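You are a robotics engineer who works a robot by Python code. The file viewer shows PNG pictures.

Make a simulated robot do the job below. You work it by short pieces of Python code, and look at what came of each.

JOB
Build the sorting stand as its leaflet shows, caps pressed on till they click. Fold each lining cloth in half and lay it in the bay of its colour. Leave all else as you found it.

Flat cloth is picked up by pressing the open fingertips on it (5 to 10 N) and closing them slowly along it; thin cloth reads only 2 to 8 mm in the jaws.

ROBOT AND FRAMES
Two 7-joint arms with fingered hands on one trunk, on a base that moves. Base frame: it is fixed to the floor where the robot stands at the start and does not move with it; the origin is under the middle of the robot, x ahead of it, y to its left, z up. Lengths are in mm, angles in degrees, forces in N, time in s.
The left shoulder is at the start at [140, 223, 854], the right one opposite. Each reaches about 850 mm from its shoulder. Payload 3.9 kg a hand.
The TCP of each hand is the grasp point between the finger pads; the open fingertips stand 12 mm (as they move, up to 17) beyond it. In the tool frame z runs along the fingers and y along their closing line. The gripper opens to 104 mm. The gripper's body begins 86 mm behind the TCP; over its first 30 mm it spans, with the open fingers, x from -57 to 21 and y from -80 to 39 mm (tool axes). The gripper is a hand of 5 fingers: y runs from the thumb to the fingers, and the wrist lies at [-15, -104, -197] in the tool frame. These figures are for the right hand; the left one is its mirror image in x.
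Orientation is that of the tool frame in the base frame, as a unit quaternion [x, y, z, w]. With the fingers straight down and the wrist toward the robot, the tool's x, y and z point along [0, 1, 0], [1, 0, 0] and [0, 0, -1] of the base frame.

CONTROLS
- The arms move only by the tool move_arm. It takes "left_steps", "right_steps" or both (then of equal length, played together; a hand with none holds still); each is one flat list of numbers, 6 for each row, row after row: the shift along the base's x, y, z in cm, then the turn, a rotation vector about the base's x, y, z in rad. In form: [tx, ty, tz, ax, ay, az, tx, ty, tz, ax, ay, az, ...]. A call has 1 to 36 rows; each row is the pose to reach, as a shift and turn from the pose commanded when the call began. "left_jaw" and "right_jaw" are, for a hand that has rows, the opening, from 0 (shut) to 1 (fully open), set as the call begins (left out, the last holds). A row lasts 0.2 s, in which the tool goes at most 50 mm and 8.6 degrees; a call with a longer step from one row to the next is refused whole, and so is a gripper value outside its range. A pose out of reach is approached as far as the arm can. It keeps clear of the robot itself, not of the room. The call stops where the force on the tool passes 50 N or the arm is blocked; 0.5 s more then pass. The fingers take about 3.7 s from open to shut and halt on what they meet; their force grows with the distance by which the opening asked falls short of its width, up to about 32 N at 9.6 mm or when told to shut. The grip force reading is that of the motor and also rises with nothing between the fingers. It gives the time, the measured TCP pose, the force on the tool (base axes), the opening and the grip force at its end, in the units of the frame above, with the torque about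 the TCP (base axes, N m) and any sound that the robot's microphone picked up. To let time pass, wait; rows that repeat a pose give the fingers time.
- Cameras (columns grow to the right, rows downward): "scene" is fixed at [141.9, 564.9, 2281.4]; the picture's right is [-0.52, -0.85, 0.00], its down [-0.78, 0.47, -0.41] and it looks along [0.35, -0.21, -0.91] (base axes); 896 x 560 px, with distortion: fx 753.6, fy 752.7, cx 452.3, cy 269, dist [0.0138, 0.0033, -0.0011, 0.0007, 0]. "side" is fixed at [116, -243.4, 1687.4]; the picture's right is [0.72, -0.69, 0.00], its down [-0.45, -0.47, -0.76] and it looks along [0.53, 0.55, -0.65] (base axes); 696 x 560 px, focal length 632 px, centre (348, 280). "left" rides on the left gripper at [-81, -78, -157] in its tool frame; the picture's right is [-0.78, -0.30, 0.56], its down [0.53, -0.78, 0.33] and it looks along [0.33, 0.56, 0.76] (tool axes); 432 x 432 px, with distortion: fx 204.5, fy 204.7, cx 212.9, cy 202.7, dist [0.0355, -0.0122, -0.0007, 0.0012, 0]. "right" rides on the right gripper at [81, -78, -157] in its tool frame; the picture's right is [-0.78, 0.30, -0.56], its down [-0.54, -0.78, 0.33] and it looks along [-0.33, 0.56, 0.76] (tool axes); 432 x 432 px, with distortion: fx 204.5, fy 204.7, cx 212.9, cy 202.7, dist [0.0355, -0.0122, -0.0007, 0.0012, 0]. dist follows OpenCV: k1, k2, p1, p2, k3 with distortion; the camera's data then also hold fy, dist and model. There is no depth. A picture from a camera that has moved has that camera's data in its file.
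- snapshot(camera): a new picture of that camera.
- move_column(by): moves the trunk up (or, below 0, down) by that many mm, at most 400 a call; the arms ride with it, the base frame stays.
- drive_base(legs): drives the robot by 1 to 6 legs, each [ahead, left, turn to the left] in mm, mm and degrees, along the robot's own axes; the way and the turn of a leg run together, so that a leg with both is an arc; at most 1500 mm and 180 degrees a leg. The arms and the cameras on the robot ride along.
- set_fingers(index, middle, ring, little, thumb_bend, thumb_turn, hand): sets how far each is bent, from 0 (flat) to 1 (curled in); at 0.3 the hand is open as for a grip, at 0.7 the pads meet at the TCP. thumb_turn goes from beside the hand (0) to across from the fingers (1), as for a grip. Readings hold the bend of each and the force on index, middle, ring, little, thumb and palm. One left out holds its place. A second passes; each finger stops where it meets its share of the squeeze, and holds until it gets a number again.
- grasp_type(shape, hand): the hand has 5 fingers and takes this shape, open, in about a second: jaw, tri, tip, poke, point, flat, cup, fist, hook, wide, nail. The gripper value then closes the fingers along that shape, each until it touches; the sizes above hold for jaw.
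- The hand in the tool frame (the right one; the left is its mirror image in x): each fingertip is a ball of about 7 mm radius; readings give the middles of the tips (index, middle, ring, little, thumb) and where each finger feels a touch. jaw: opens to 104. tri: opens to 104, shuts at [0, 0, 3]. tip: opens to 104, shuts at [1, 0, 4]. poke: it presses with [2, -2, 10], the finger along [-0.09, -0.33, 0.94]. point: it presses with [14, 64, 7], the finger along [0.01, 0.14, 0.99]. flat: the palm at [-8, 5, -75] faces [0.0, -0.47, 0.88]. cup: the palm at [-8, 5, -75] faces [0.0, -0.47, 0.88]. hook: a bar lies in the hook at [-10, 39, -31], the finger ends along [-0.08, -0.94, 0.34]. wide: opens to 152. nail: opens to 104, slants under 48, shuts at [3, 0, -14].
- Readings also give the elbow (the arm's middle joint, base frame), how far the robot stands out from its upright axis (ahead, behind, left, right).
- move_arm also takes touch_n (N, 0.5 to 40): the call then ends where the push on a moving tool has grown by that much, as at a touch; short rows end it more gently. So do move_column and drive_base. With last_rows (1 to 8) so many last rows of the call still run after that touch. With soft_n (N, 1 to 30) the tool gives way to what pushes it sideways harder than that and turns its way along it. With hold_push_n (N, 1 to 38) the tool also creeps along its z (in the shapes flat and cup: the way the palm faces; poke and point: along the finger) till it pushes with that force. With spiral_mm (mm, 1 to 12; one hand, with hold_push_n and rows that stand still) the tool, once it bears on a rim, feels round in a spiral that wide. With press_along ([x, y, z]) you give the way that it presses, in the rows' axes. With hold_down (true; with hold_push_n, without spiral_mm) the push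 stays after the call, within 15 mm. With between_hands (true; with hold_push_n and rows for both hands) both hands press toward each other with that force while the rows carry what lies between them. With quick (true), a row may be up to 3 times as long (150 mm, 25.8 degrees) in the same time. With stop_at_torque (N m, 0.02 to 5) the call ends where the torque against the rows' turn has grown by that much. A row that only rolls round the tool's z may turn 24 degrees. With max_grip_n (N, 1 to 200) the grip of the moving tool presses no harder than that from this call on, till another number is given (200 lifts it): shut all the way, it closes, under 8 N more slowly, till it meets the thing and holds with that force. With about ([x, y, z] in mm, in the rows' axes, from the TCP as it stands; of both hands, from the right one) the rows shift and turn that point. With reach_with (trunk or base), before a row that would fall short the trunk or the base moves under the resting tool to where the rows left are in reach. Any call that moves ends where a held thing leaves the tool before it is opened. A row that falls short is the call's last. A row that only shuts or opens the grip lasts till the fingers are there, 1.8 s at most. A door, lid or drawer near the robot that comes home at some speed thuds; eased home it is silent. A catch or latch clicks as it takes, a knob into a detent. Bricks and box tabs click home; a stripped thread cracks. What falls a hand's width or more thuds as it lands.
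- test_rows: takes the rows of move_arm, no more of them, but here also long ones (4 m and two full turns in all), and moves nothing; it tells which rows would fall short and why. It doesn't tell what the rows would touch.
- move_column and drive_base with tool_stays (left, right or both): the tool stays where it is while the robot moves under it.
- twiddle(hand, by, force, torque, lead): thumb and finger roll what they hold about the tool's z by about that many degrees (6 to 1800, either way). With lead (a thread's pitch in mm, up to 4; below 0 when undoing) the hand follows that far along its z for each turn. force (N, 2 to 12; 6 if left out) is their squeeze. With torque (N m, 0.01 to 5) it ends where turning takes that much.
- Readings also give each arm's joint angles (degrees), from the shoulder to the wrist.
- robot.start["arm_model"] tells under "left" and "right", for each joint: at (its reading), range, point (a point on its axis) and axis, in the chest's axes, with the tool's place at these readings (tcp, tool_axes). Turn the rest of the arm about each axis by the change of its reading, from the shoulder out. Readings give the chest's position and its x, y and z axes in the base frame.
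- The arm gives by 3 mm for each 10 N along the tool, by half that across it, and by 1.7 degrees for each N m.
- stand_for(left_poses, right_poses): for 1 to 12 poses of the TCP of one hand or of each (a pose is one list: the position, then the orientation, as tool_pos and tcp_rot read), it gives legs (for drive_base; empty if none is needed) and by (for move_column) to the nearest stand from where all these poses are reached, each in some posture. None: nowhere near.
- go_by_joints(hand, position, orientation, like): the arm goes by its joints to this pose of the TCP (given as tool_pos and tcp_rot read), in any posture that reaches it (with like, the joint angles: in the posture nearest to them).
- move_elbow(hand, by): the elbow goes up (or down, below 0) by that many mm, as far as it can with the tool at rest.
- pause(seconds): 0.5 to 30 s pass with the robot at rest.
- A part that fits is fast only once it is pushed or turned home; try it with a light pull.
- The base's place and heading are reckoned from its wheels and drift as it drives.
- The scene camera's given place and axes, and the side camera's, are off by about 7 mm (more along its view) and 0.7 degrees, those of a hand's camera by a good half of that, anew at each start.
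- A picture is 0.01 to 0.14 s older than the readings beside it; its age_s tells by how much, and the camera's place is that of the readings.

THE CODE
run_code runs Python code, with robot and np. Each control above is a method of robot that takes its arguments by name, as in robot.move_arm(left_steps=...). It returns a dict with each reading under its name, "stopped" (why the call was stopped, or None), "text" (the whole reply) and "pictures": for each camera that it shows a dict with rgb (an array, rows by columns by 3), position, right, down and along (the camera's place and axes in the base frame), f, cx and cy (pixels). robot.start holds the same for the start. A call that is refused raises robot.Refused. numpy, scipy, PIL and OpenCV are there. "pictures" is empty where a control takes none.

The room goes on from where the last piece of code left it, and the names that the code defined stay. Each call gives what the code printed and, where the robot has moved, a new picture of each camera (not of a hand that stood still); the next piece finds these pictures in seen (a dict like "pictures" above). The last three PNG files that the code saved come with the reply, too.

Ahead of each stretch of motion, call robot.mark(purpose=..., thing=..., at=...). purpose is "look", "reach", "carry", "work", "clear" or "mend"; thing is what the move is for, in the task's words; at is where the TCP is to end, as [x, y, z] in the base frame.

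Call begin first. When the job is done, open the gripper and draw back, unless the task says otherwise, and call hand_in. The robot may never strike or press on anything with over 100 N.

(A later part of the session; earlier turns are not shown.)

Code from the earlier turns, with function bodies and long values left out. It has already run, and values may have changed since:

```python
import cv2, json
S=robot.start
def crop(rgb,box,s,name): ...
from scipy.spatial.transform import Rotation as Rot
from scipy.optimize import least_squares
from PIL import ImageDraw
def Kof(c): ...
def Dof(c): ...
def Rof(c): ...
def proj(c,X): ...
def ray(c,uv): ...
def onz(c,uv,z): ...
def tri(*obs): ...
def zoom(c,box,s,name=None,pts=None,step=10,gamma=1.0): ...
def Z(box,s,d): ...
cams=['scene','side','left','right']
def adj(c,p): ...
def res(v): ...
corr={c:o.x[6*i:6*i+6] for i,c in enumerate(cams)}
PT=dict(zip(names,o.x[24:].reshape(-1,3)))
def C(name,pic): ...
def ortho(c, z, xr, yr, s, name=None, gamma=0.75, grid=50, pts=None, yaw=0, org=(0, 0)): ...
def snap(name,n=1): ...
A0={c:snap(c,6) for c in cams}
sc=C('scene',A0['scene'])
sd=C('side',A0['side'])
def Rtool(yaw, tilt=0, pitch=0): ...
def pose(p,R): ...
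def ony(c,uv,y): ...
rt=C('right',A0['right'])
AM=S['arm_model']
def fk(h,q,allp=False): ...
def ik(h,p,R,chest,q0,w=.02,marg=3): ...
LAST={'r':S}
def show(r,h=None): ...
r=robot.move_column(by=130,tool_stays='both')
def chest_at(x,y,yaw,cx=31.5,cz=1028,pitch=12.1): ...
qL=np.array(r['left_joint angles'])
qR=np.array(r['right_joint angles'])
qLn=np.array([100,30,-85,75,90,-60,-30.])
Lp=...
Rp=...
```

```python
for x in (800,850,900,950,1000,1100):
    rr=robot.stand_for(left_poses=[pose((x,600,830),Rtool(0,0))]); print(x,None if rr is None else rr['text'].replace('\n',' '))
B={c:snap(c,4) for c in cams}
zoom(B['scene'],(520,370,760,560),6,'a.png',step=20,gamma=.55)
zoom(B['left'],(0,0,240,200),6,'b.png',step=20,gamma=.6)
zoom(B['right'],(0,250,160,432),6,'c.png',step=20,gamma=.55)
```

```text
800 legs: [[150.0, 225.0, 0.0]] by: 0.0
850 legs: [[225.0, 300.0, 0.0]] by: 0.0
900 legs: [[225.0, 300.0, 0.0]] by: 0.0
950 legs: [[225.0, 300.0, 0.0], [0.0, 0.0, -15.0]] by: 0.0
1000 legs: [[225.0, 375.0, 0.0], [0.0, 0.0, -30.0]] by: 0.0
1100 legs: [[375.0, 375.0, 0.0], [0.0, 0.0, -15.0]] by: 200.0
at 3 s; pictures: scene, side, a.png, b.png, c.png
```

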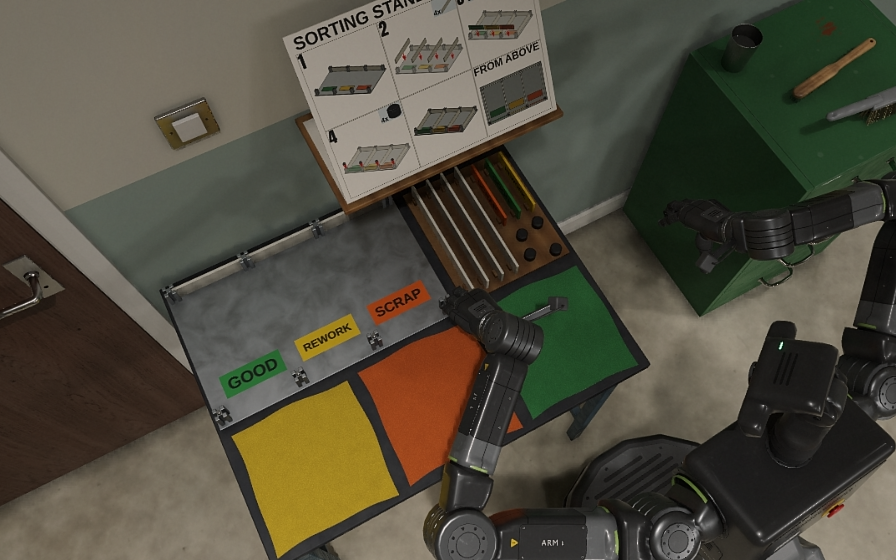

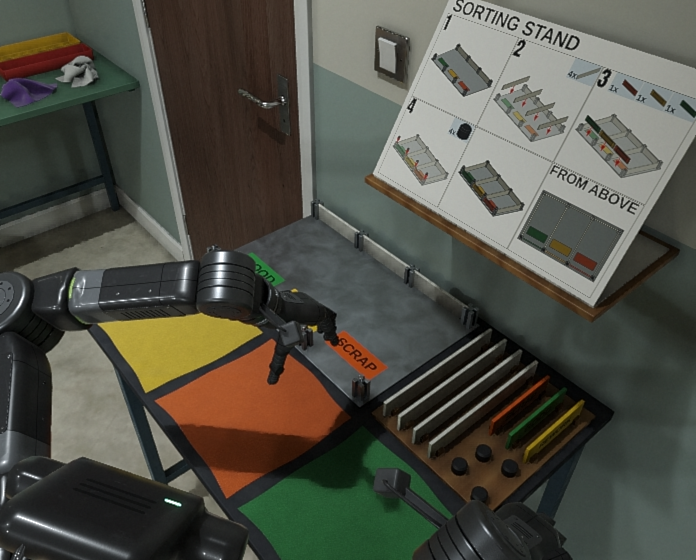

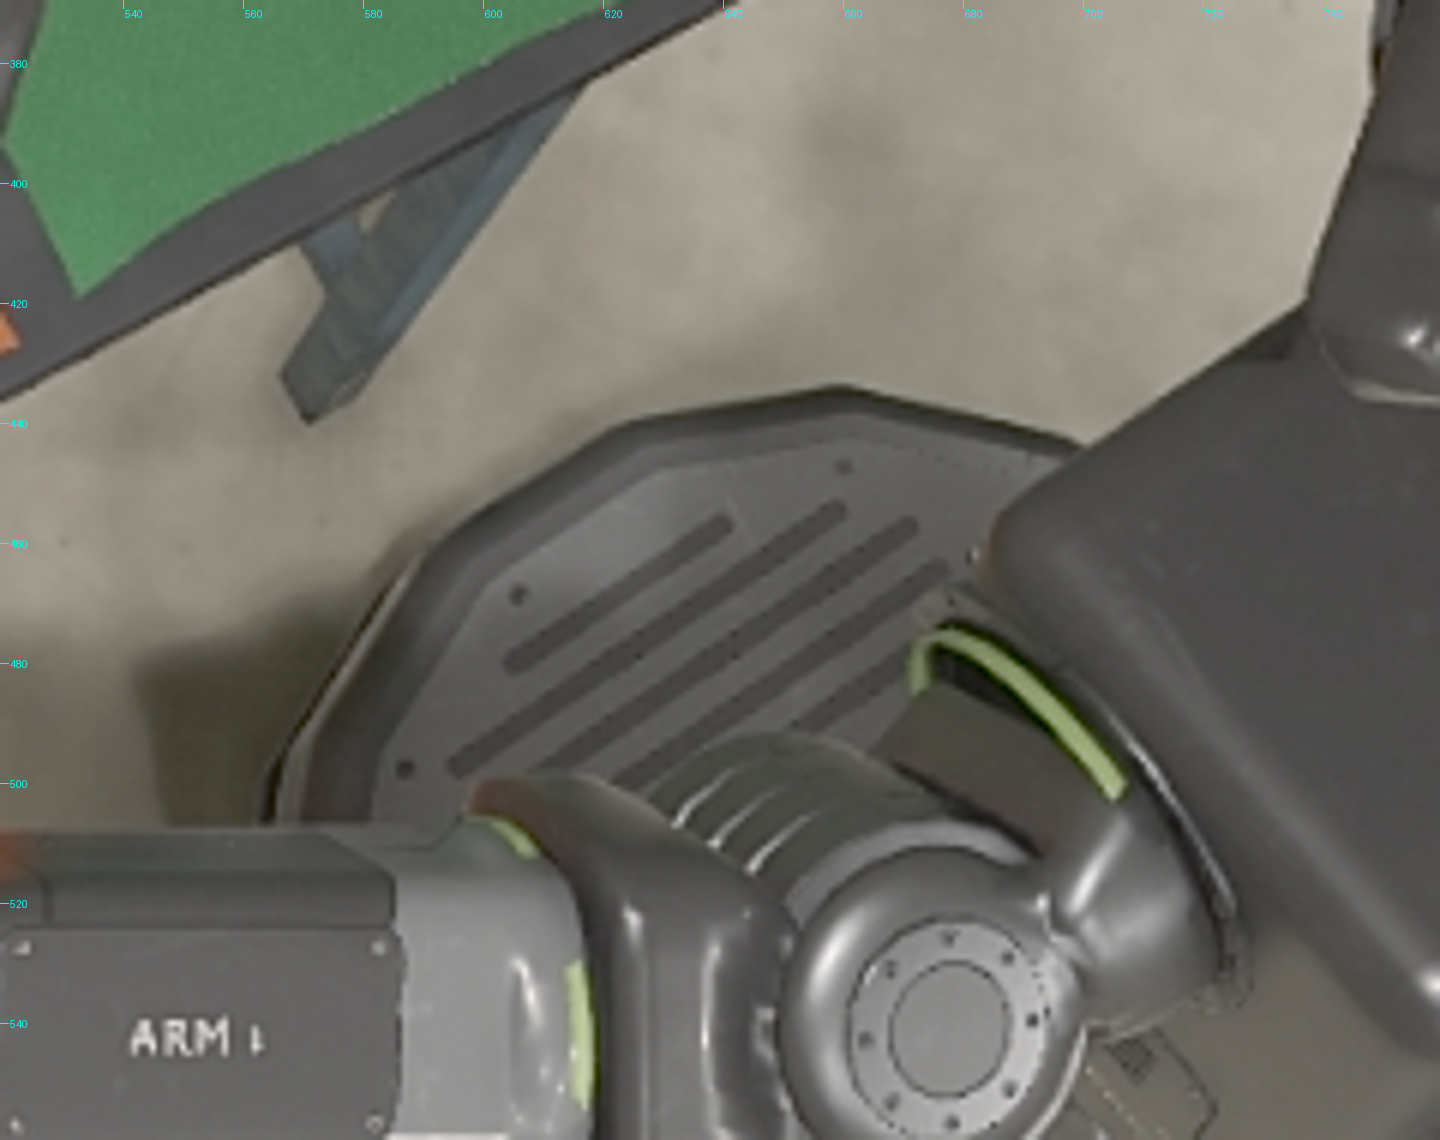

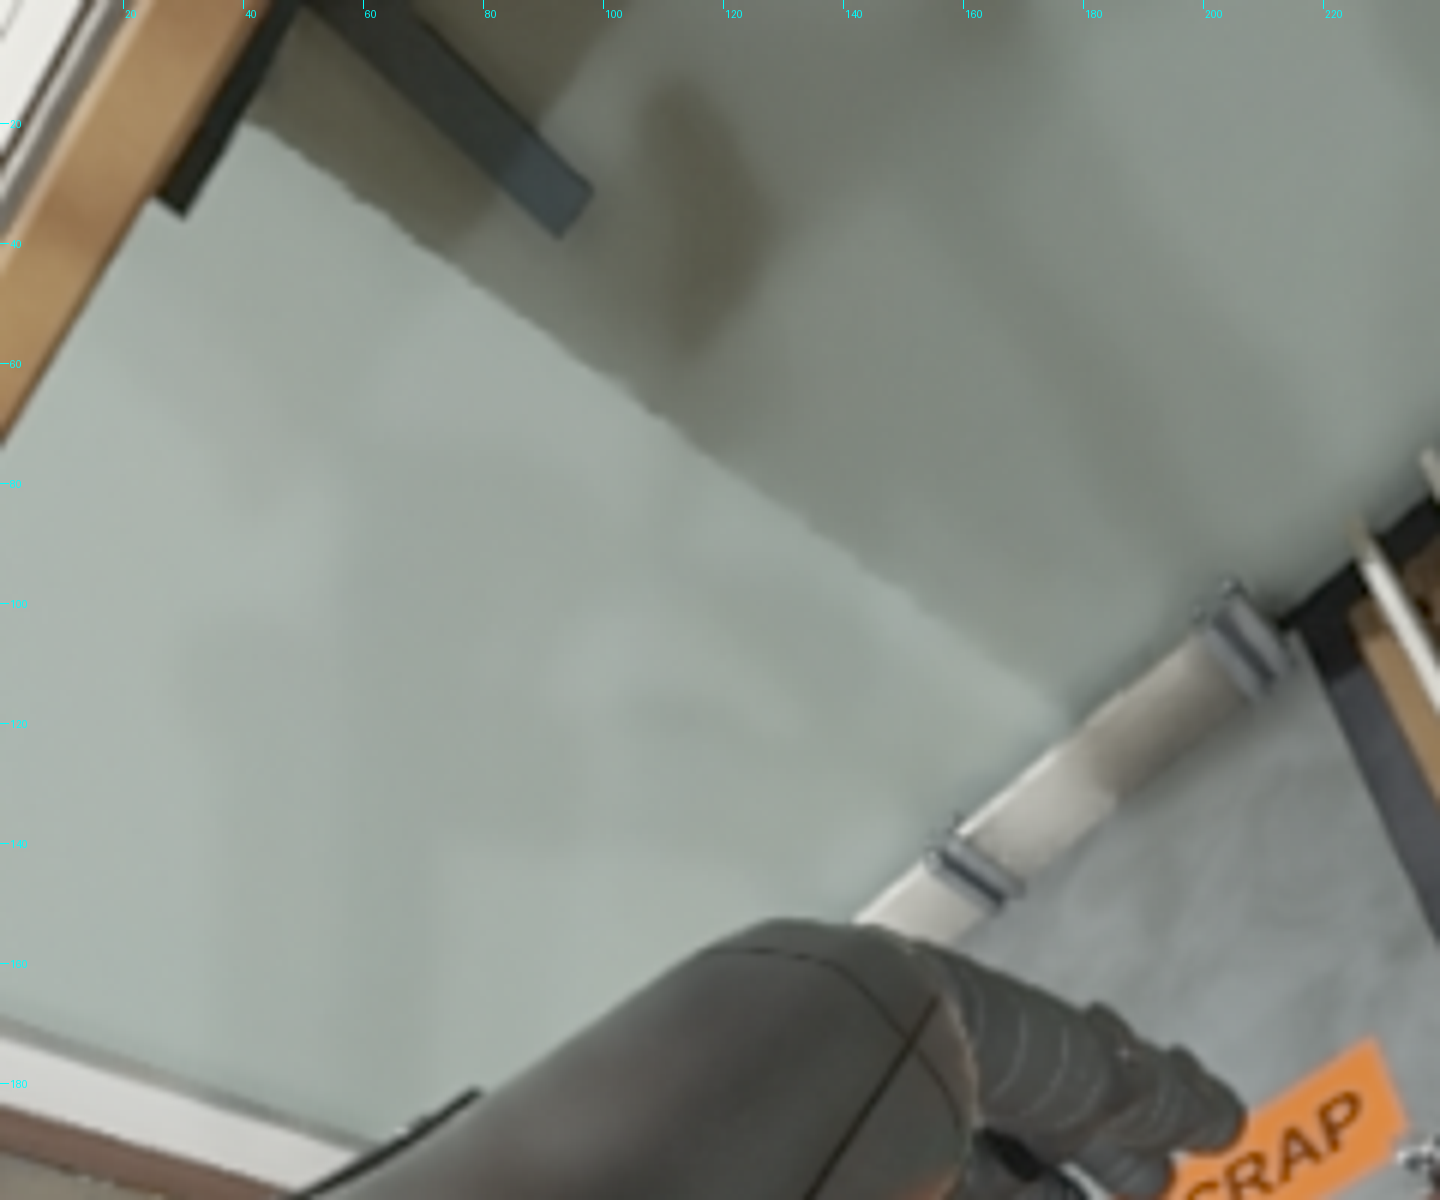

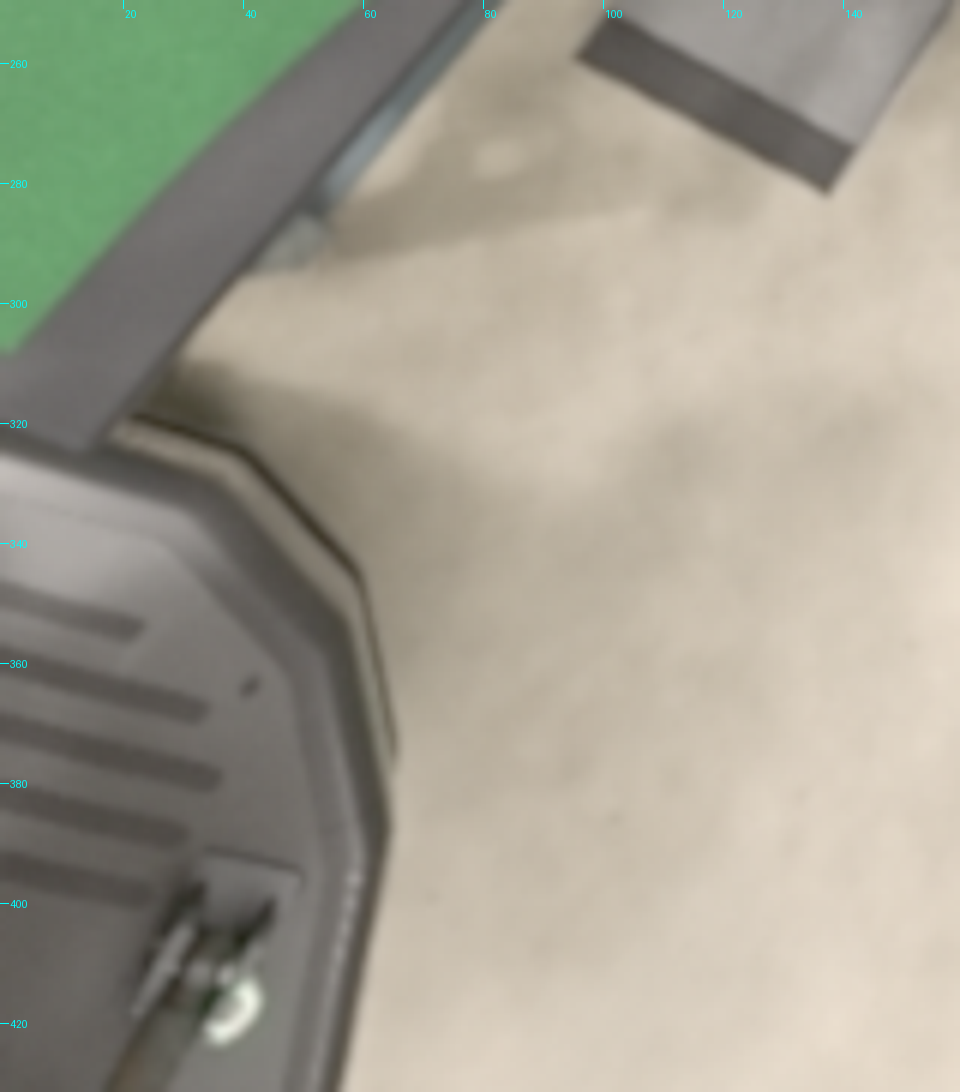

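```python
from scipy.spatial.transform import Slerp
from scipy.interpolate import PchipInterpolator
def cur(h):
    r=LAST['r']; return np.array(r[h+'_tool_pos'],float),Rot.from_quat(r[h+'_tcp_rot'])
def path(h,wps,v=42,w=7.5,n=None,ease=True):
    p0,R0=cur(h)
    Ps=[np.zeros(3)];Vs=[np.zeros(3)];s=[0.];Rp=R0
    for p,R in wps:
        R=Rp if R is None else R
        dp=np.array(p,float)-p0; rv=(R*R0.inv()).as_rotvec()
        s.append(s[-1]+max(np.linalg.norm(dp-Ps[-1])/v,np.degrees((R*Rp.inv()).magnitude())/w,1e-3))
        Ps.append(dp);Vs.append(rv);Rp=R
    Y=np.c_[np.array(Ps)/10,np.array(Vs)]
    f=PchipInterpolator(s,Y) if len(s)>2 else (lambda t:np.outer(np.asarray(t)/s[-1],Y[-1]))
    N=n or max(1,int(np.ceil(s[-1]*(1.15 if ease and s[-1]>2 else 1))))
    while True:
        u=np.arange(1,N+1)/N
        if ease and N>2: u=.65*u+.35*(3*u*u-2*u**3)
        rows=f(u*s[-1]); A=np.vstack([np.zeros(6),rows])
        st=np.linalg.norm(np.diff(A[:,:3],axis=0),axis=1).max()*10
        Rs=Rot.from_rotvec(A[:,3:]); sa=np.degrees((Rs[1:]*Rs[:-1].inv()).magnitude()).max()
        if (st<=49 and sa<=8.4) or n: return rows
        N+=1
def flat(rows): return [float(x) for x in np.asarray(rows).ravel()]
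def test(h,wps,**k):
    rows=path(h,wps,**k); t=robot.test_rows(**{h+'_steps':flat(rows)}); print(len(rows),'rows:',t['text']); return t
LOG=[]
def go(h,wps,jaw=None,v=42,w=7.5,hold=0,quiet=False,n=None,ease=True,**kw):
    rows=path(h,wps,v,w,n,ease)
    if hold: rows=np.vstack([rows]+[rows[-1:]]*hold)
    a={h+'_steps':flat(rows)}
    if jaw is not None: a[h+'_jaw']=float(jaw)
    r=robot.move_arm(**a,**kw); LAST['r']=r; LOG.append(r)
    if not quiet: show(r,h)
    return r
wp=[((518,138,905),Rtool(-77.8,22))]
test('left',wp)
print(ik('right',(447,-133,1014),Rtool(0,0),chest_at(205,310,-16),qR))
robot.mark(purpose='reach',thing='first divider',at=[740,300,905])
r=robot.grasp_type(shape='tri',hand='left'); show(r,'left'); print(r['left_fingertips'],r['left_bend'])
r=go('left',wp,jaw=0.25); print(r['left_fingertips'],r['left_bend'])
```

```text
13 rows: every row is in reach
left fingertips at the last pose, as now bent (base frame): [[524.0, 80.0, 902.0], [540.0, 82.0, 907.0], [554.0, 84.0, 918.0], [560.0, 89.0, 941.0], [505.0, 195.0, 905.0]]
(array([ 141.51,   92.31,  -84.62,  125.64,  -76.89,   92.11, -158.59]), np.float64(0.01246516415900062), array([ 121.73, -240.15, 1025.29]))
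t 3.6 stopped None base [0.9, 0.0, -0.2] chest [32.1, 0.6, 1028.2]
left p [521.8, 268.1, 981.2] F [0.5, -0.2, -0.1] M [0.03, 0.06, 0.01] w 102.1 g 0.0 ff [0.0, 0.0, 0.0, 0.1, 0.0, 0.0]
    q [130.2, 61.7, -94.2, 112.0, 81.6, -80.6, 51.3] el [223.0, 502.0, 1101.0]
[[-7.4, 57.5, 3.1], [9.5, 58.6, 4.0], [24.3, -6.8, -51.8], [36.9, -9.1, -57.7], [-0.7, -59.1, 2.5]] [0.31, 0.3, 0.93, 0.93, 0.3, 0.97]
t 7.4 stopped None base [0.9, 0.0, -0.2] chest [31.8, 0.3, 1029.4]
left p [517.1, 137.6, 906.0] F [-0.3, -0.1, -0.1] M [0.03, -0.05, 0.01] w 24.2 g 0.1 ff [0.1, 0.0, 0.1, 0.1, 0.0, 0.1]
    q [116.2, 54.9, -93.6, 115.1, 93.2, -51.9, -22.6] el [268.0, 480.0, 1071.0]
    left joints allow a turn about the tool's z of : [170.0, -160.0]
[[-8.0, 20.4, 4.1], [9.2, 20.3, 3.8], [24.8, -6.5, -55.2], [37.0, -8.4, -62.3], [0.8, -21.3, 2.8]] [0.6, 0.6, 0.95, 0.96, 0.61, 1.0]
at 7 s; pictures: scene, left, side
```

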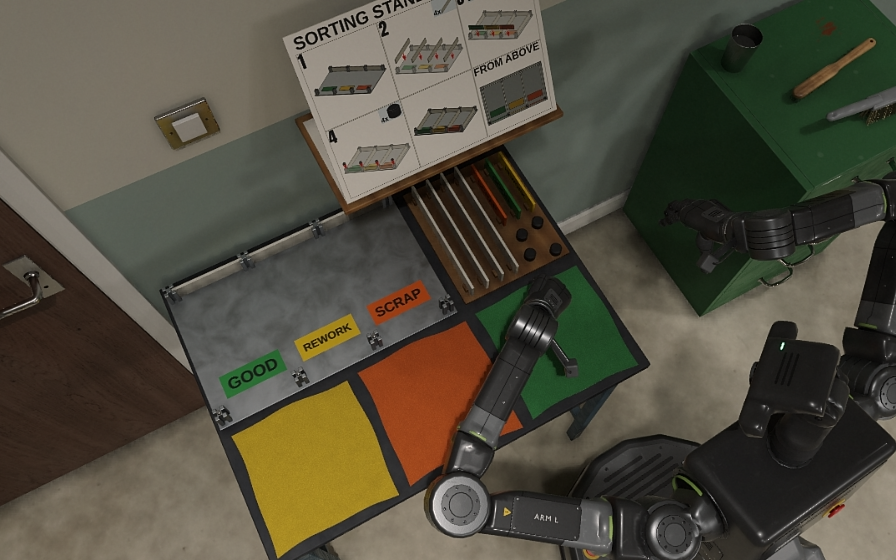

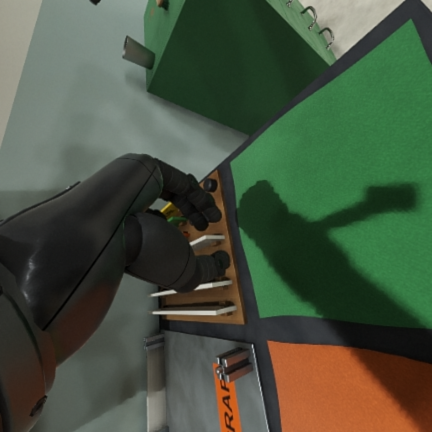

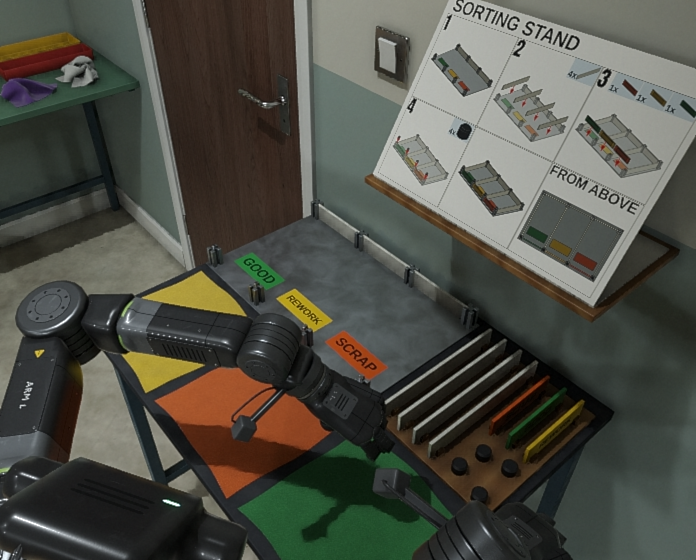

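```python
B1={c:snap(c,8) for c in cams}; rB1=LAST['r']
robot.mark(purpose='reach',thing='first divider',at=[740,300,905])
r=robot.drive_base(legs=[[30,230,0],[162,104,-15.8]],tool_stays='right'); show(r)
```

```text
t 16.7 stopped None base [199.5, 306.6, -15.6] chest [227.4, 298.4, 1030.0]
left p [732.6, 300.7, 906.6] F [-0.5, 0.0, -0.1] M [0.02, -0.07, 0.03] w 24.2 g 0.1 ff [0.1, 0.0, 0.1, 0.1, 0.0, 0.1]
    q [116.1, 54.9, -93.7, 115.0, 93.1, -51.9, -22.8] el [585.0, 698.0, 1072.0]
right p [439.6, -137.9, 1014.9] F [0.1, -0.3, -0.1] M [0.06, -0.01, 0.03] w 103.7 g 0.1 ff [0.1, 0.0, 0.0, 0.0, 0.0, 0.0]
    q [137.1, 93.4, -79.9, 125.8, -76.6, 92.7, -158.7] el [115.0, -242.0, 1025.0]
at 17 s; pictures: scene, right, left, side
```

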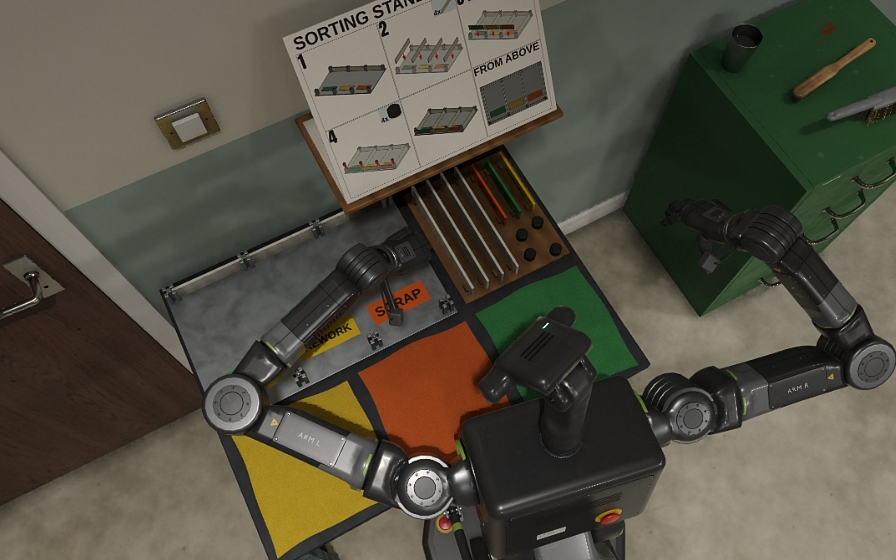

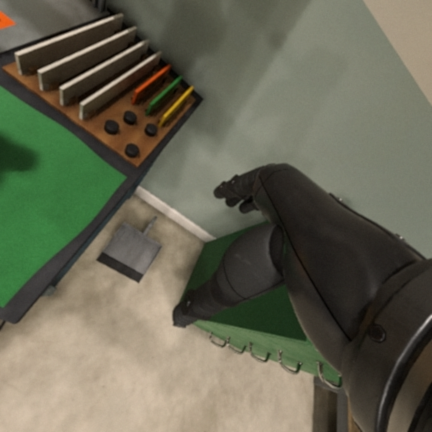

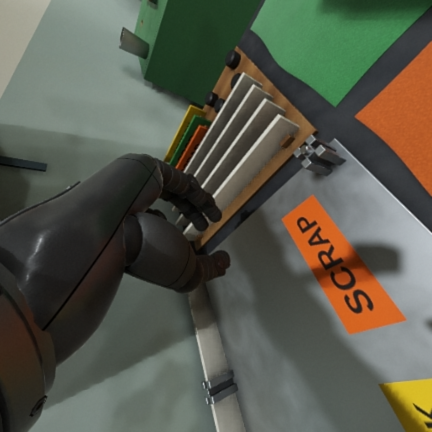

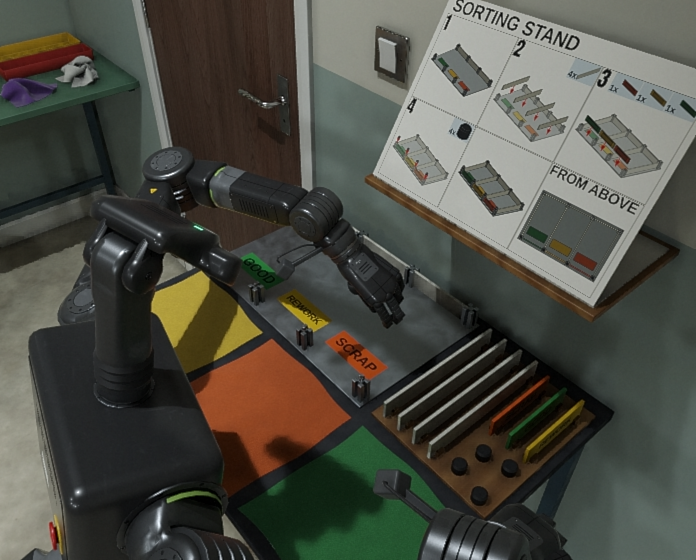

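```python
B2={c:snap(c,8) for c in cams}; rB2=LAST['r']
print(rB1['right_tcp_rot'],rB2['right_tcp_rot'],rB1['right_tool_pos'])
for c in ('right','left'): print({k:v for k,v in B2[c].items() if k in('position','right','down','along')})
print({k:v for k,v in B1['right'].items() if k in('position','right','down','along')})
zoom(B2['left'],(280,120,360,190),16,'a.png',step=10,gamma=.7)
zoom(B1['left'],(200,330,280,400),16,'b.png',step=10,gamma=.7)
zoom(B2['left'],(185,355,265,425),16,'c.png',step=10,gamma=.7)
```

```text
[0.707, 0.707, -0.002, -0.001] [0.709, 0.705, 0.0, -0.002] [446.7, -133.4, 1014.6]
{'position': array([ 363.2,  -56.4, 1171.9]), 'right': array([ 0.29, -0.78,  0.55]), 'down': array([-0.78, -0.53, -0.33]), 'along': array([ 0.55, -0.34, -0.76])}
{'position': array([ 603.5,  386.3, 1022. ]), 'right': array([-0.49,  0.32, -0.81]), 'down': array([ 0.67,  0.74, -0.11]), 'along': array([ 0.56, -0.59, -0.58])}
{'position': array([ 369.8,  -51.4, 1171.2]), 'right': array([ 0.3 , -0.77,  0.56]), 'down': array([-0.78, -0.54, -0.33]), 'along': array([ 0.55, -0.34, -0.76])}
at 17 s; pictures: a.png, b.png, c.png
```

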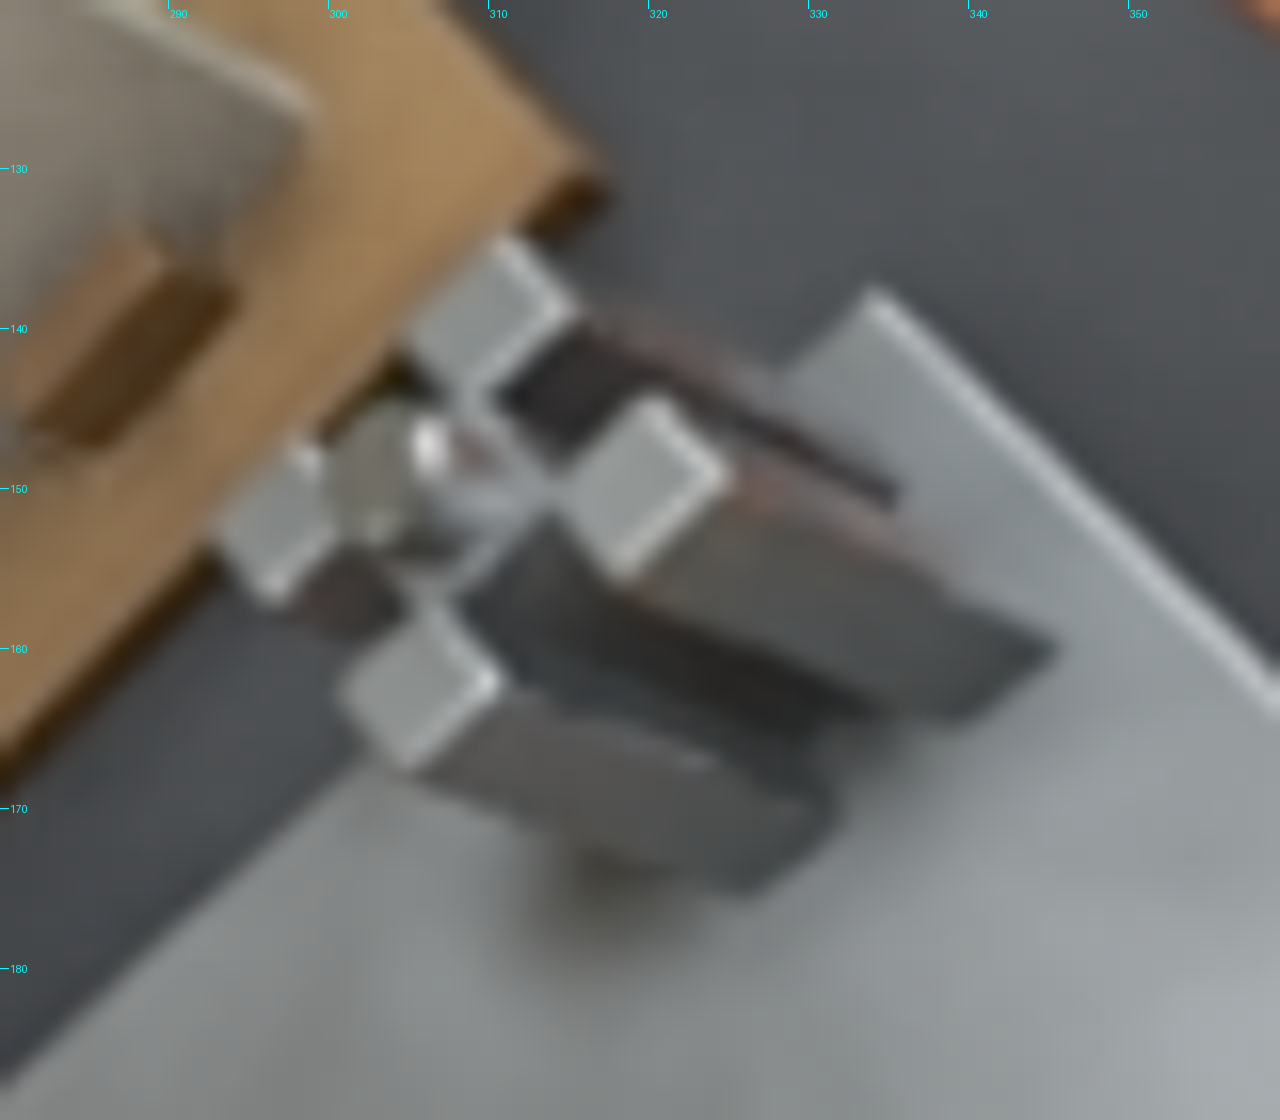

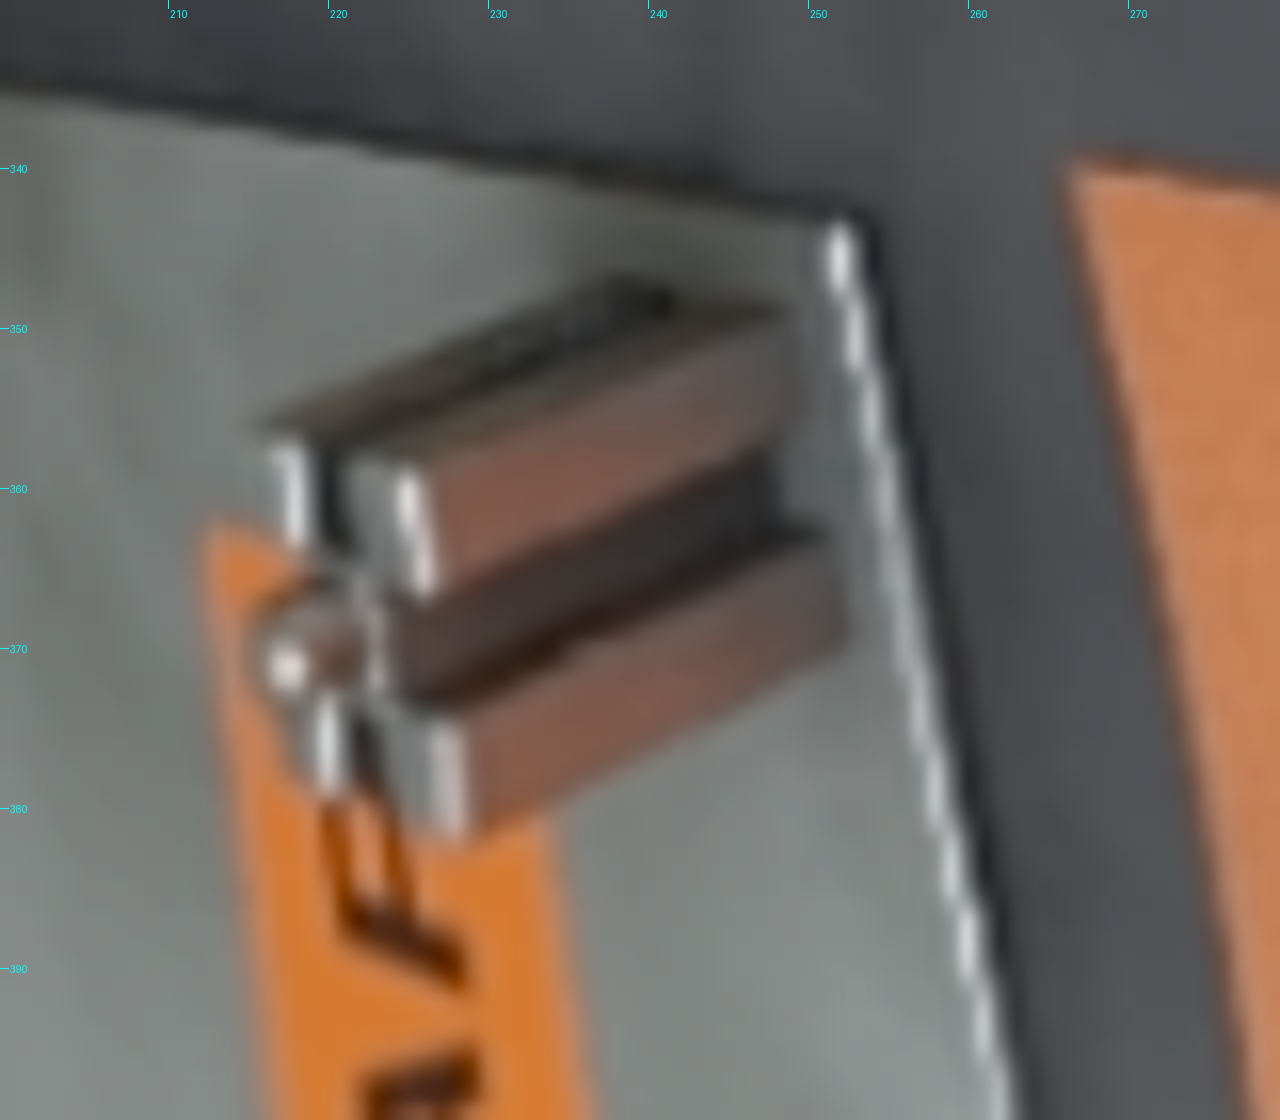

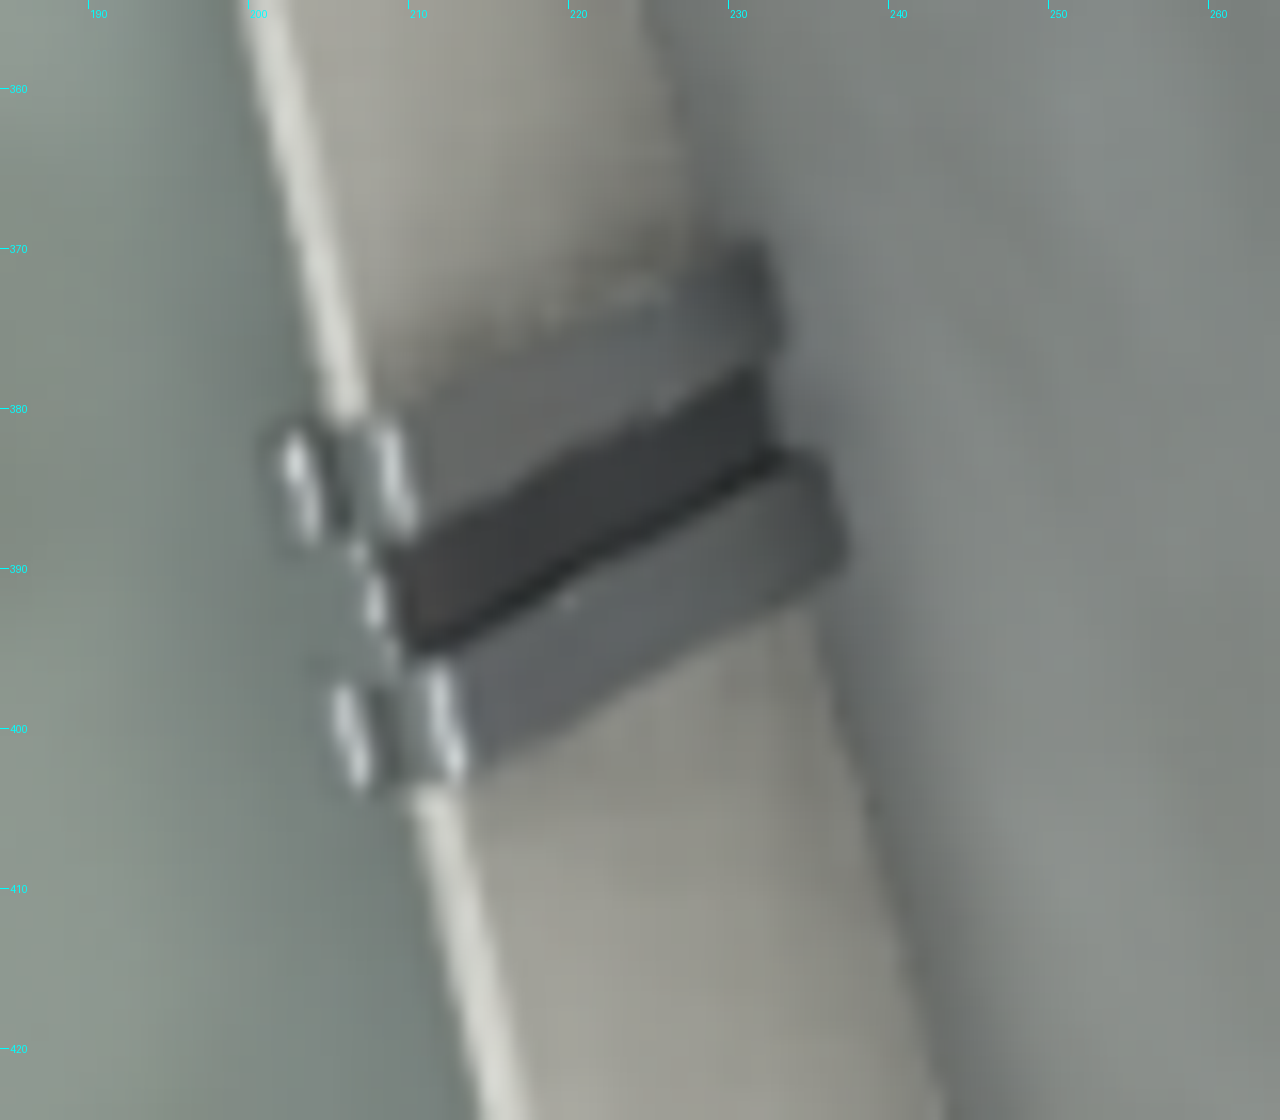

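```python
from scipy.ndimage import map_coordinates, gaussian_filter
def Rz(d): return Rot.from_euler('z',d,degrees=True).as_matrix()
# parameters: name -> [value, prior mean, prior sigma]
PAR={}
def setp(n,v,s,m=None):
    v=np.atleast_1d(np.array(v,float)); PAR[n]=[v,v.copy() if m is None else np.atleast_1d(np.array(m,float)),np.ones_like(v)*np.array(s,float)]
def V(): return {k:v[0] for k,v in PAR.items()}
# epoch-0 -> present frame : about (447,-133)
setp('e0',[-7.1,-4.5,-0.32],[1.5,1.5,.15])
def e0map(v,X): return (np.asarray(X)-[447,-133,0])@Rz(v['e0'][2]).T+[447+v['e0'][0],-133+v['e0'][1],0]
for c in cams: setp('cam_'+c,corr[c],[4,4,5,.007,.007,.007] if c in('scene','side') else [3,3,3,.004,.004,.004],np.zeros(6))
v=V()
p=e0map(v,[645.5,265.5,0])
setp('st',[p[0],p[1],-4.1,788.5],[10,10,2,5])
setp('pitch',[290,166.3],5); setp('post',[12,4,44],[1,1,3]); setp('lab',[72,25,65],[10,3,3]); setp('plm',[16,16],5)
setp('div',[279,6,43],[3,.5,3]); setp('fro',[153,7],[3,1]); setp('zr',[787.5],4)
for k in ['d1','d2','d3','d4','O','G','Y']:
    m=e0map(v,(PT[k+'f']+PT[k+'n'])/2); setp('r_'+k,[m[0],m[1],-4.1,0],[5,5,1,2])
def camof(pic,v):
    c=adj(pic['pic'],v['cam_'+pic['cam']])
    if pic['ep']==0:
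        R=Rz(v['e0'][2]); c['position']=e0map(v,c['position'])
        for a in('right','down','along'): c[a]=R@c[a]
    if 'n_'+pic['id'] in v: c=adj(c,v['n_'+pic['id']])
    return c
def stand(v,u,w,z=0):
    s=v['st']; return np.array([s[0],s[1],s[3]])+Rz(s[2])@np.array([u,w,z])
def boxes(v,rack=('d1','d2','d3','d4','O','G','Y')):
    Bx={}; R=Rz(v['st'][2]); px,py=v['pitch']; a,b,h=v['post']
    for i in range(2):
        for j in range(4):
            for su in(-1,1):
                for sv in(-1,1):
                    Bx['p%d%d%+d%+d'%(i,j,su,sv)]=(stand(v,i*px+su*(a+b)/2,j*py+sv*(a+b)/2,h/2),R,np.array([(a-b)/2,(a-b)/2,h/2]))
            Bx['x_core%d%d'%(i,j)]=(stand(v,i*px,j*py,(h+(9 if i==0 else 0))/2),R,np.array([b,b,(h+(9 if i==0 else 0))/2]))
    for j in range(3):
        Bx['lab%d'%j]=(stand(v,v['lab'][0],(j+.5)*py,0.1),R,np.array([v['lab'][1],v['lab'][2],0.05]))
        Bx['back%d'%j]=(stand(v,px,(j+.5)*py,v['div'][2]/2),R,np.array([v['div'][1]/2,py/2-b,v['div'][2]/2]))
    Bx['x_plate']=(stand(v,px/2,1.5*py,-2),R,np.array([px/2+v['plm'][0],1.5*py+v['plm'][1],2]))
    for k in rack:
        q=v['r_'+k]; L,T=(v['div'][:2] if k[0]=='d' else v['fro']); H=v['div'][2]
        Rk=Rz(q[2])@Rot.from_euler('x',q[3],degrees=True).as_matrix()
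        Bx[k]=(np.array([q[0],q[1],v['zr'][0]+H])+Rk@[0,0,-H/2],Rk,np.array([L/2,T/2,H/2]))
    Bx['x_shelf']=(np.array([870,160,1132.]),R,np.array([120,218,9.]))
    Bx['x_leaf']=(np.array([880,160,1200.]),R,np.array([110,205,60.]))
    return Bx
EDG=[(ax,s1,s2) for ax in range(3) for s1 in(-1,1) for s2 in(-1,1)]
def occl(o,X,Bx,skip):
    D=X-o; Ln=np.linalg.norm(D,axis=1); oc=np.zeros(len(X),bool)
    for n,(c,R,h) in Bx.items():
        if n==skip or n.startswith('lab') or n=='x_plate': continue
        ol=R.T@(o-c); dl=D@R; dl=np.where(abs(dl)<1e-9,1e-9,dl)
        t1=(-h-ol)/dl; t2=(h-ol)/dl
        tn=np.minimum(t1,t2).max(1); tf=np.maximum(t1,t2).min(1)
        oc|=(tn<tf)&(tn<1-1.0/Ln)&(tf>0)
    return oc
def caps_of(r,ep0=False):
    out=[]; cp=np.array(r['chest position']); cR=np.array(r['chest axes']).T
    for h,sg in(('left',1),('right',-1)):
        p=np.array(r[h+'_tool_pos']);R=Rot.from_quat(r[h+'_tcp_rot']).as_matrix(); T=lambda x,y,z:p+R@[sg*x,y,z]
        el=np.array(r[h+'_elbow']); sh=cp+cR@[37,sg*223,0]; tips=np.array(r[h+'_fingertips'])@R.T+p
        out+=[(h,sh,el,75),(h,el,T(15,-104,-197),62),(h,T(15,-104,-197),T(12,-30,-115),52),(h,T(12,-30,-115),T(16,10,-65),50),(h,T(15,-104,-197),T(-95,-95,-180),22),(h,T(-95,-95,-180),T(-90,-90,-172),38)]
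        for i in range(4):
            k=T(-8+19*i,35,-60); out.append((h+'f',k,tips[i],17))
        out.append((h+'f',T(-5,-40,-80),tips[4],19))
    out.append(('body',cp+cR@[60,0,250],cp+cR@[120,0,260],140)); out.append(('body',cp+cR@[0,-80,0],cp+cR@[0,80,0],150))
    return out
def occl_caps(o,X,cp,own=None):
    oc=np.zeros(len(X),bool); D=X-o; Ln=np.linalg.norm(D,axis=1); D=D/Ln[:,None]
    for n,a,b,rad in cp:
        if n==own: continue
        for t in np.linspace(0,1,max(2,int(np.linalg.norm(b-a)/rad*2.5))):
            q=a+(b-a)*t-o; s=D@q
            oc|=(np.linalg.norm(q-D*s[:,None],axis=1)<rad)&(s>0)&(s<Ln+rad*.5)
    return oc
def handmask(cam):
    m=np.zeros((432,432),np.uint8)
    pl=np.array([(0,215),(80,176),(128,148),(158,152),(185,170),(190,250),(185,296),(125,285),(100,335),(62,372),(50,432),(0,432)])
    if cam=='right': pl[:,0]=np.where(pl[:,0]==0,432,426-pl[:,0])
    cv2.fillPoly(m,[pl.astype(np.int32)],1); return m>0
def measure(pic,v,Bx,use=None,rng=2.5,thr=5,step=2.0):
    c=camof(pic,v); o=c['position']; img=np.asarray(pic['pic']['rgb'],float); Hh,Ww=img.shape[:2]
    out=[]
    for n,(cc,R,h) in Bx.items():
        if n.startswith('x_') or (use and not use(n)): continue
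        ol=R.T@(o-cc)
        for ax,s1,s2 in EDG:
            a1,a2=[a for a in range(3) if a!=ax]
            f1=ol[a1]*s1>h[a1]; f2=ol[a2]*s2>h[a2]
            if not(f1 or f2): continue
            if n.startswith('lab') and (ax==2 or s2<0): continue
            e=np.zeros((2,3)); e[:,a1]=s1; e[:,a2]=s2; e[:,ax]=(-1,1)
            uv=proj(c,cc+(e*h)@R.T)
            if uv.min()<-5000: continue
            lp=np.linalg.norm(uv[1]-uv[0])
            if lp<3: continue
            N=int(np.clip(lp/step,1,40)); mg=min(.45,1.5/lp)
            t=np.linspace(-1+2*mg,1-2*mg,N) if N>1 else np.array([0.])
            Lc=np.repeat(e[:1],N,0); Lc[:,ax]=t
            X=cc+(Lc*h)@R.T; u0=proj(c,X); tg=proj(c,X+R[:,ax]*.5)-u0; tg/=np.linalg.norm(tg,axis=1)[:,None]+1e-9
            nr=np.c_[-tg[:,1],tg[:,0]]
            for i in range(N): out.append((n,Lc[i],X[i],u0[i],nr[i]))
    if not out: return None
    nm=np.array([x[0] for x in out]); Lc,X,u0,nr=[np.array([x[i] for x in out]) for i in range(1,5)]
    ok=(u0[:,0]>4)&(u0[:,0]<Ww-5)&(u0[:,1]>4)&(u0[:,1]<Hh-5)
    for n in set(nm[ok]):
        ii=np.where(ok&(nm==n))[0]; ok[ii]&=~occl(o,X[ii],Bx,n)
    ok&=~occl_caps(o,X,pic['caps'],pic['cam'])
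    if pic['cam'] in('left','right'):
        m=handmask(pic['cam']); ii=np.where(ok)[0]; ok[ii]&=~m[u0[ii,1].astype(int),u0[ii,0].astype(int)]
    nm,Lc,u0,nr=nm[ok],Lc[ok],u0[ok],nr[ok]
    if len(nm)==0: return None
    s=np.arange(-rng-.5,rng+.51,.125); tg=np.c_[nr[:,1],-nr[:,0]]
    prof=0
    for dt in(-.7,0,.7):
        pp=u0[:,None,:]+nr[:,None,:]*s[None,:,None]+tg[:,None,:]*dt
        prof=prof+np.stack([map_coordinates(img[...,k],[pp[...,1],pp[...,0]],order=3,mode='nearest') for k in range(3)],-1)/3
    g=np.linalg.norm(prof[:,8:]-prof[:,:-8],axis=2); sg=s[4:-4]
    ismax=np.zeros_like(g,bool); ismax[:,1:-1]=(g[:,1:-1]>=g[:,2:])&(g[:,1:-1]>g[:,:-2])
    sc_=np.where(ismax,np.sqrt(g)*np.exp(-.5*(sg/(rng*.6))**2),0); k=sc_.argmax(1); ar=np.arange(len(k))
    good=(sc_.max(1)>0)&(g[ar,k]>thr); k=np.clip(k,1,g.shape[1]-2)
    den=g[ar,k-1]-2*g[ar,k]+g[ar,k+1]; off=np.clip(.5*(g[ar,k-1]-g[ar,k+1])/np.where(abs(den)<1e-9,-1e-9,den),-1,1)
    d=sg[k]+off*.125
    return dict(nm=nm[good],L=Lc[good],uv=(u0+nr*d[:,None])[good],nr=nr[good],w=np.clip(g[ar,k]/25,.3,1)[good])
def eres(pic,M,v,Bx):
    c=camof(pic,v); X=np.zeros((len(M['nm']),3))
    if 'idx' not in M: M['idx']={n:np.where(M['nm']==n)[0] for n in set(M['nm'])}
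    for n,ii in M['idx'].items():
        cc,R,h=Bx[n]; X[ii]=cc+(M['L'][ii]*h)@R.T
    return ((proj(c,X)-M['uv'])*M['nr']).sum(1)
def fit(pics,free,bx=None,rngs=(2.5,1.5),use=None,extra=None,verbose=True):
    bx=bx or (lambda v,p:boxes(v,p['rack']))
    for rng in rngs:
        v=V(); Ms=[measure(p,v,bx(v,p),use,rng) for p in pics]
        sz=[len(PAR[k][0]) for k in free]; sg=np.concatenate([PAR[k][2] for k in free]); mu=np.concatenate([PAR[k][1] for k in free])
        def un(x):
            w=dict(v); y=x*sg+mu; i=0
            for k,s_ in zip(free,sz): w[k]=y[i:i+s_]; i+=s_
            return w
        def f(x):
            w=un(x); out=[]; cache={}
            for p,M in zip(pics,Ms):
                if M is None: continue
                key=(p['rack'],p.get('bk'))
                if key not in cache: cache[key]=bx(w,p)
                e=eres(p,M,w,cache[key])/.35
                out.append(np.sign(e)*np.sqrt(np.log1p(e*e))*M['w']*.5)
            if extra: out.append(extra(w))
            return np.concatenate(out+[x])
        o=least_squares(f,(np.concatenate([PAR[k][0] for k in free])-mu)/sg,max_nfev=15,diff_step=None)
        w=un(o.x)
        for k in free: PAR[k][0]=w[k]
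    cov=np.linalg.inv(o.jac.T@o.jac); sd_=np.sqrt(np.diag(cov))*sg; i=0
    if verbose:
        for p,M in zip(pics,Ms):
            if M is not None: print(p['id'],len(M['nm']),'med|e| %.2f'%np.median(abs(eres(p,M,w,bx(w,p)))),end='; ')
        print()
        for k,s_ in zip(free,sz):
            sc2=np.array([1,1,1,57.3,57.3,57.3]) if k.startswith(('cam_','n_')) else 1
            print(k,w[k]*sc2,'+-',sd_[i:i+s_]*sc2); i+=s_
    return Ms
def overlay(pic,box,s,name=None,Bx=None,gamma=.7,M=None,only=None):
    v=V(); c=camof(pic,v); Bx=Bx or boxes(v,pic['rack']); im=zoom(pic['pic'],box,s,None,step=20,gamma=gamma); d=ImageDraw.Draw(im); o=c['position']
    for n,(cc,R,h) in Bx.items():
        if (n.startswith('x_') and n!='x_plate') or (only and not only(n)): continue
        ol=R.T@(o-cc)
        for ax,s1,s2 in EDG:
            a1,a2=[a for a in range(3) if a!=ax]
            if not(ol[a1]*s1>h[a1] or ol[a2]*s2>h[a2]): continue
            N=int(np.clip(h[ax],4,60)); e=np.zeros((N,3)); e[:,a1]=s1;e[:,a2]=s2;e[:,ax]=np.linspace(-1,1,N)
            X=cc+(e*h)@R.T; uv=(proj(c,X)-box[:2]+.5)*s
            if uv[:,0].max()<0 or uv[:,0].min()>im.width or uv[:,1].max()<0 or uv[:,1].min()>im.height: continue
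            oc=occl(o,X,Bx,n)
            for i in range(N-1):
                if not(oc[i] or oc[i+1]) and uv[i:i+2].min()>-3000: d.line([tuple(uv[i]),tuple(uv[i+1])],fill=(255,0,255) if n.startswith('held') else (0,255,255))
    if name: im.save(name)
    return im
ALL=('d1','d2','d3','d4','O','G','Y')
PICS={}
def addpic(id,cam,pic,r,ep,rack=ALL):
    cp=caps_of(r)
    if ep==0 and r['time']<10: cp=[(n,e0map(V(),a),e0map(V(),b),q) for n,a,b,q in cp]
    PICS[id]=dict(id=id,cam=cam,pic=pic,ep=ep,caps=cp,rack=tuple(rack),r=r)
    if cam in('left','right'): setp('n_'+id,np.zeros(6),[.4,.4,.4,.0012,.0012,.0012])
    return PICS[id]
addpic('sc1','scene',B1['scene'],rB1,0); addpic('sd1','side',B1['side'],rB1,0); addpic('sd2','side',B2['side'],rB2,0)
addpic('l0','left',A0['left'],S,0); addpic('r0','right',A0['right'],S,0); addpic('l1','left',B1['left'],rB1,0)
addpic('l2','left',B2['left'],rB2,1); addpic('r2','right',B2['right'],rB2,1)
overlay(PICS['l2'],(150,40,432,432),3.5,'a.png'); overlay(PICS['l1'],(130,150,330,432),5,'b.png'); overlay(PICS['sc1'],(150,130,580,440),3.5,'c.png')
```

```text
at 17 s; pictures: a.png, b.png, c.png
```

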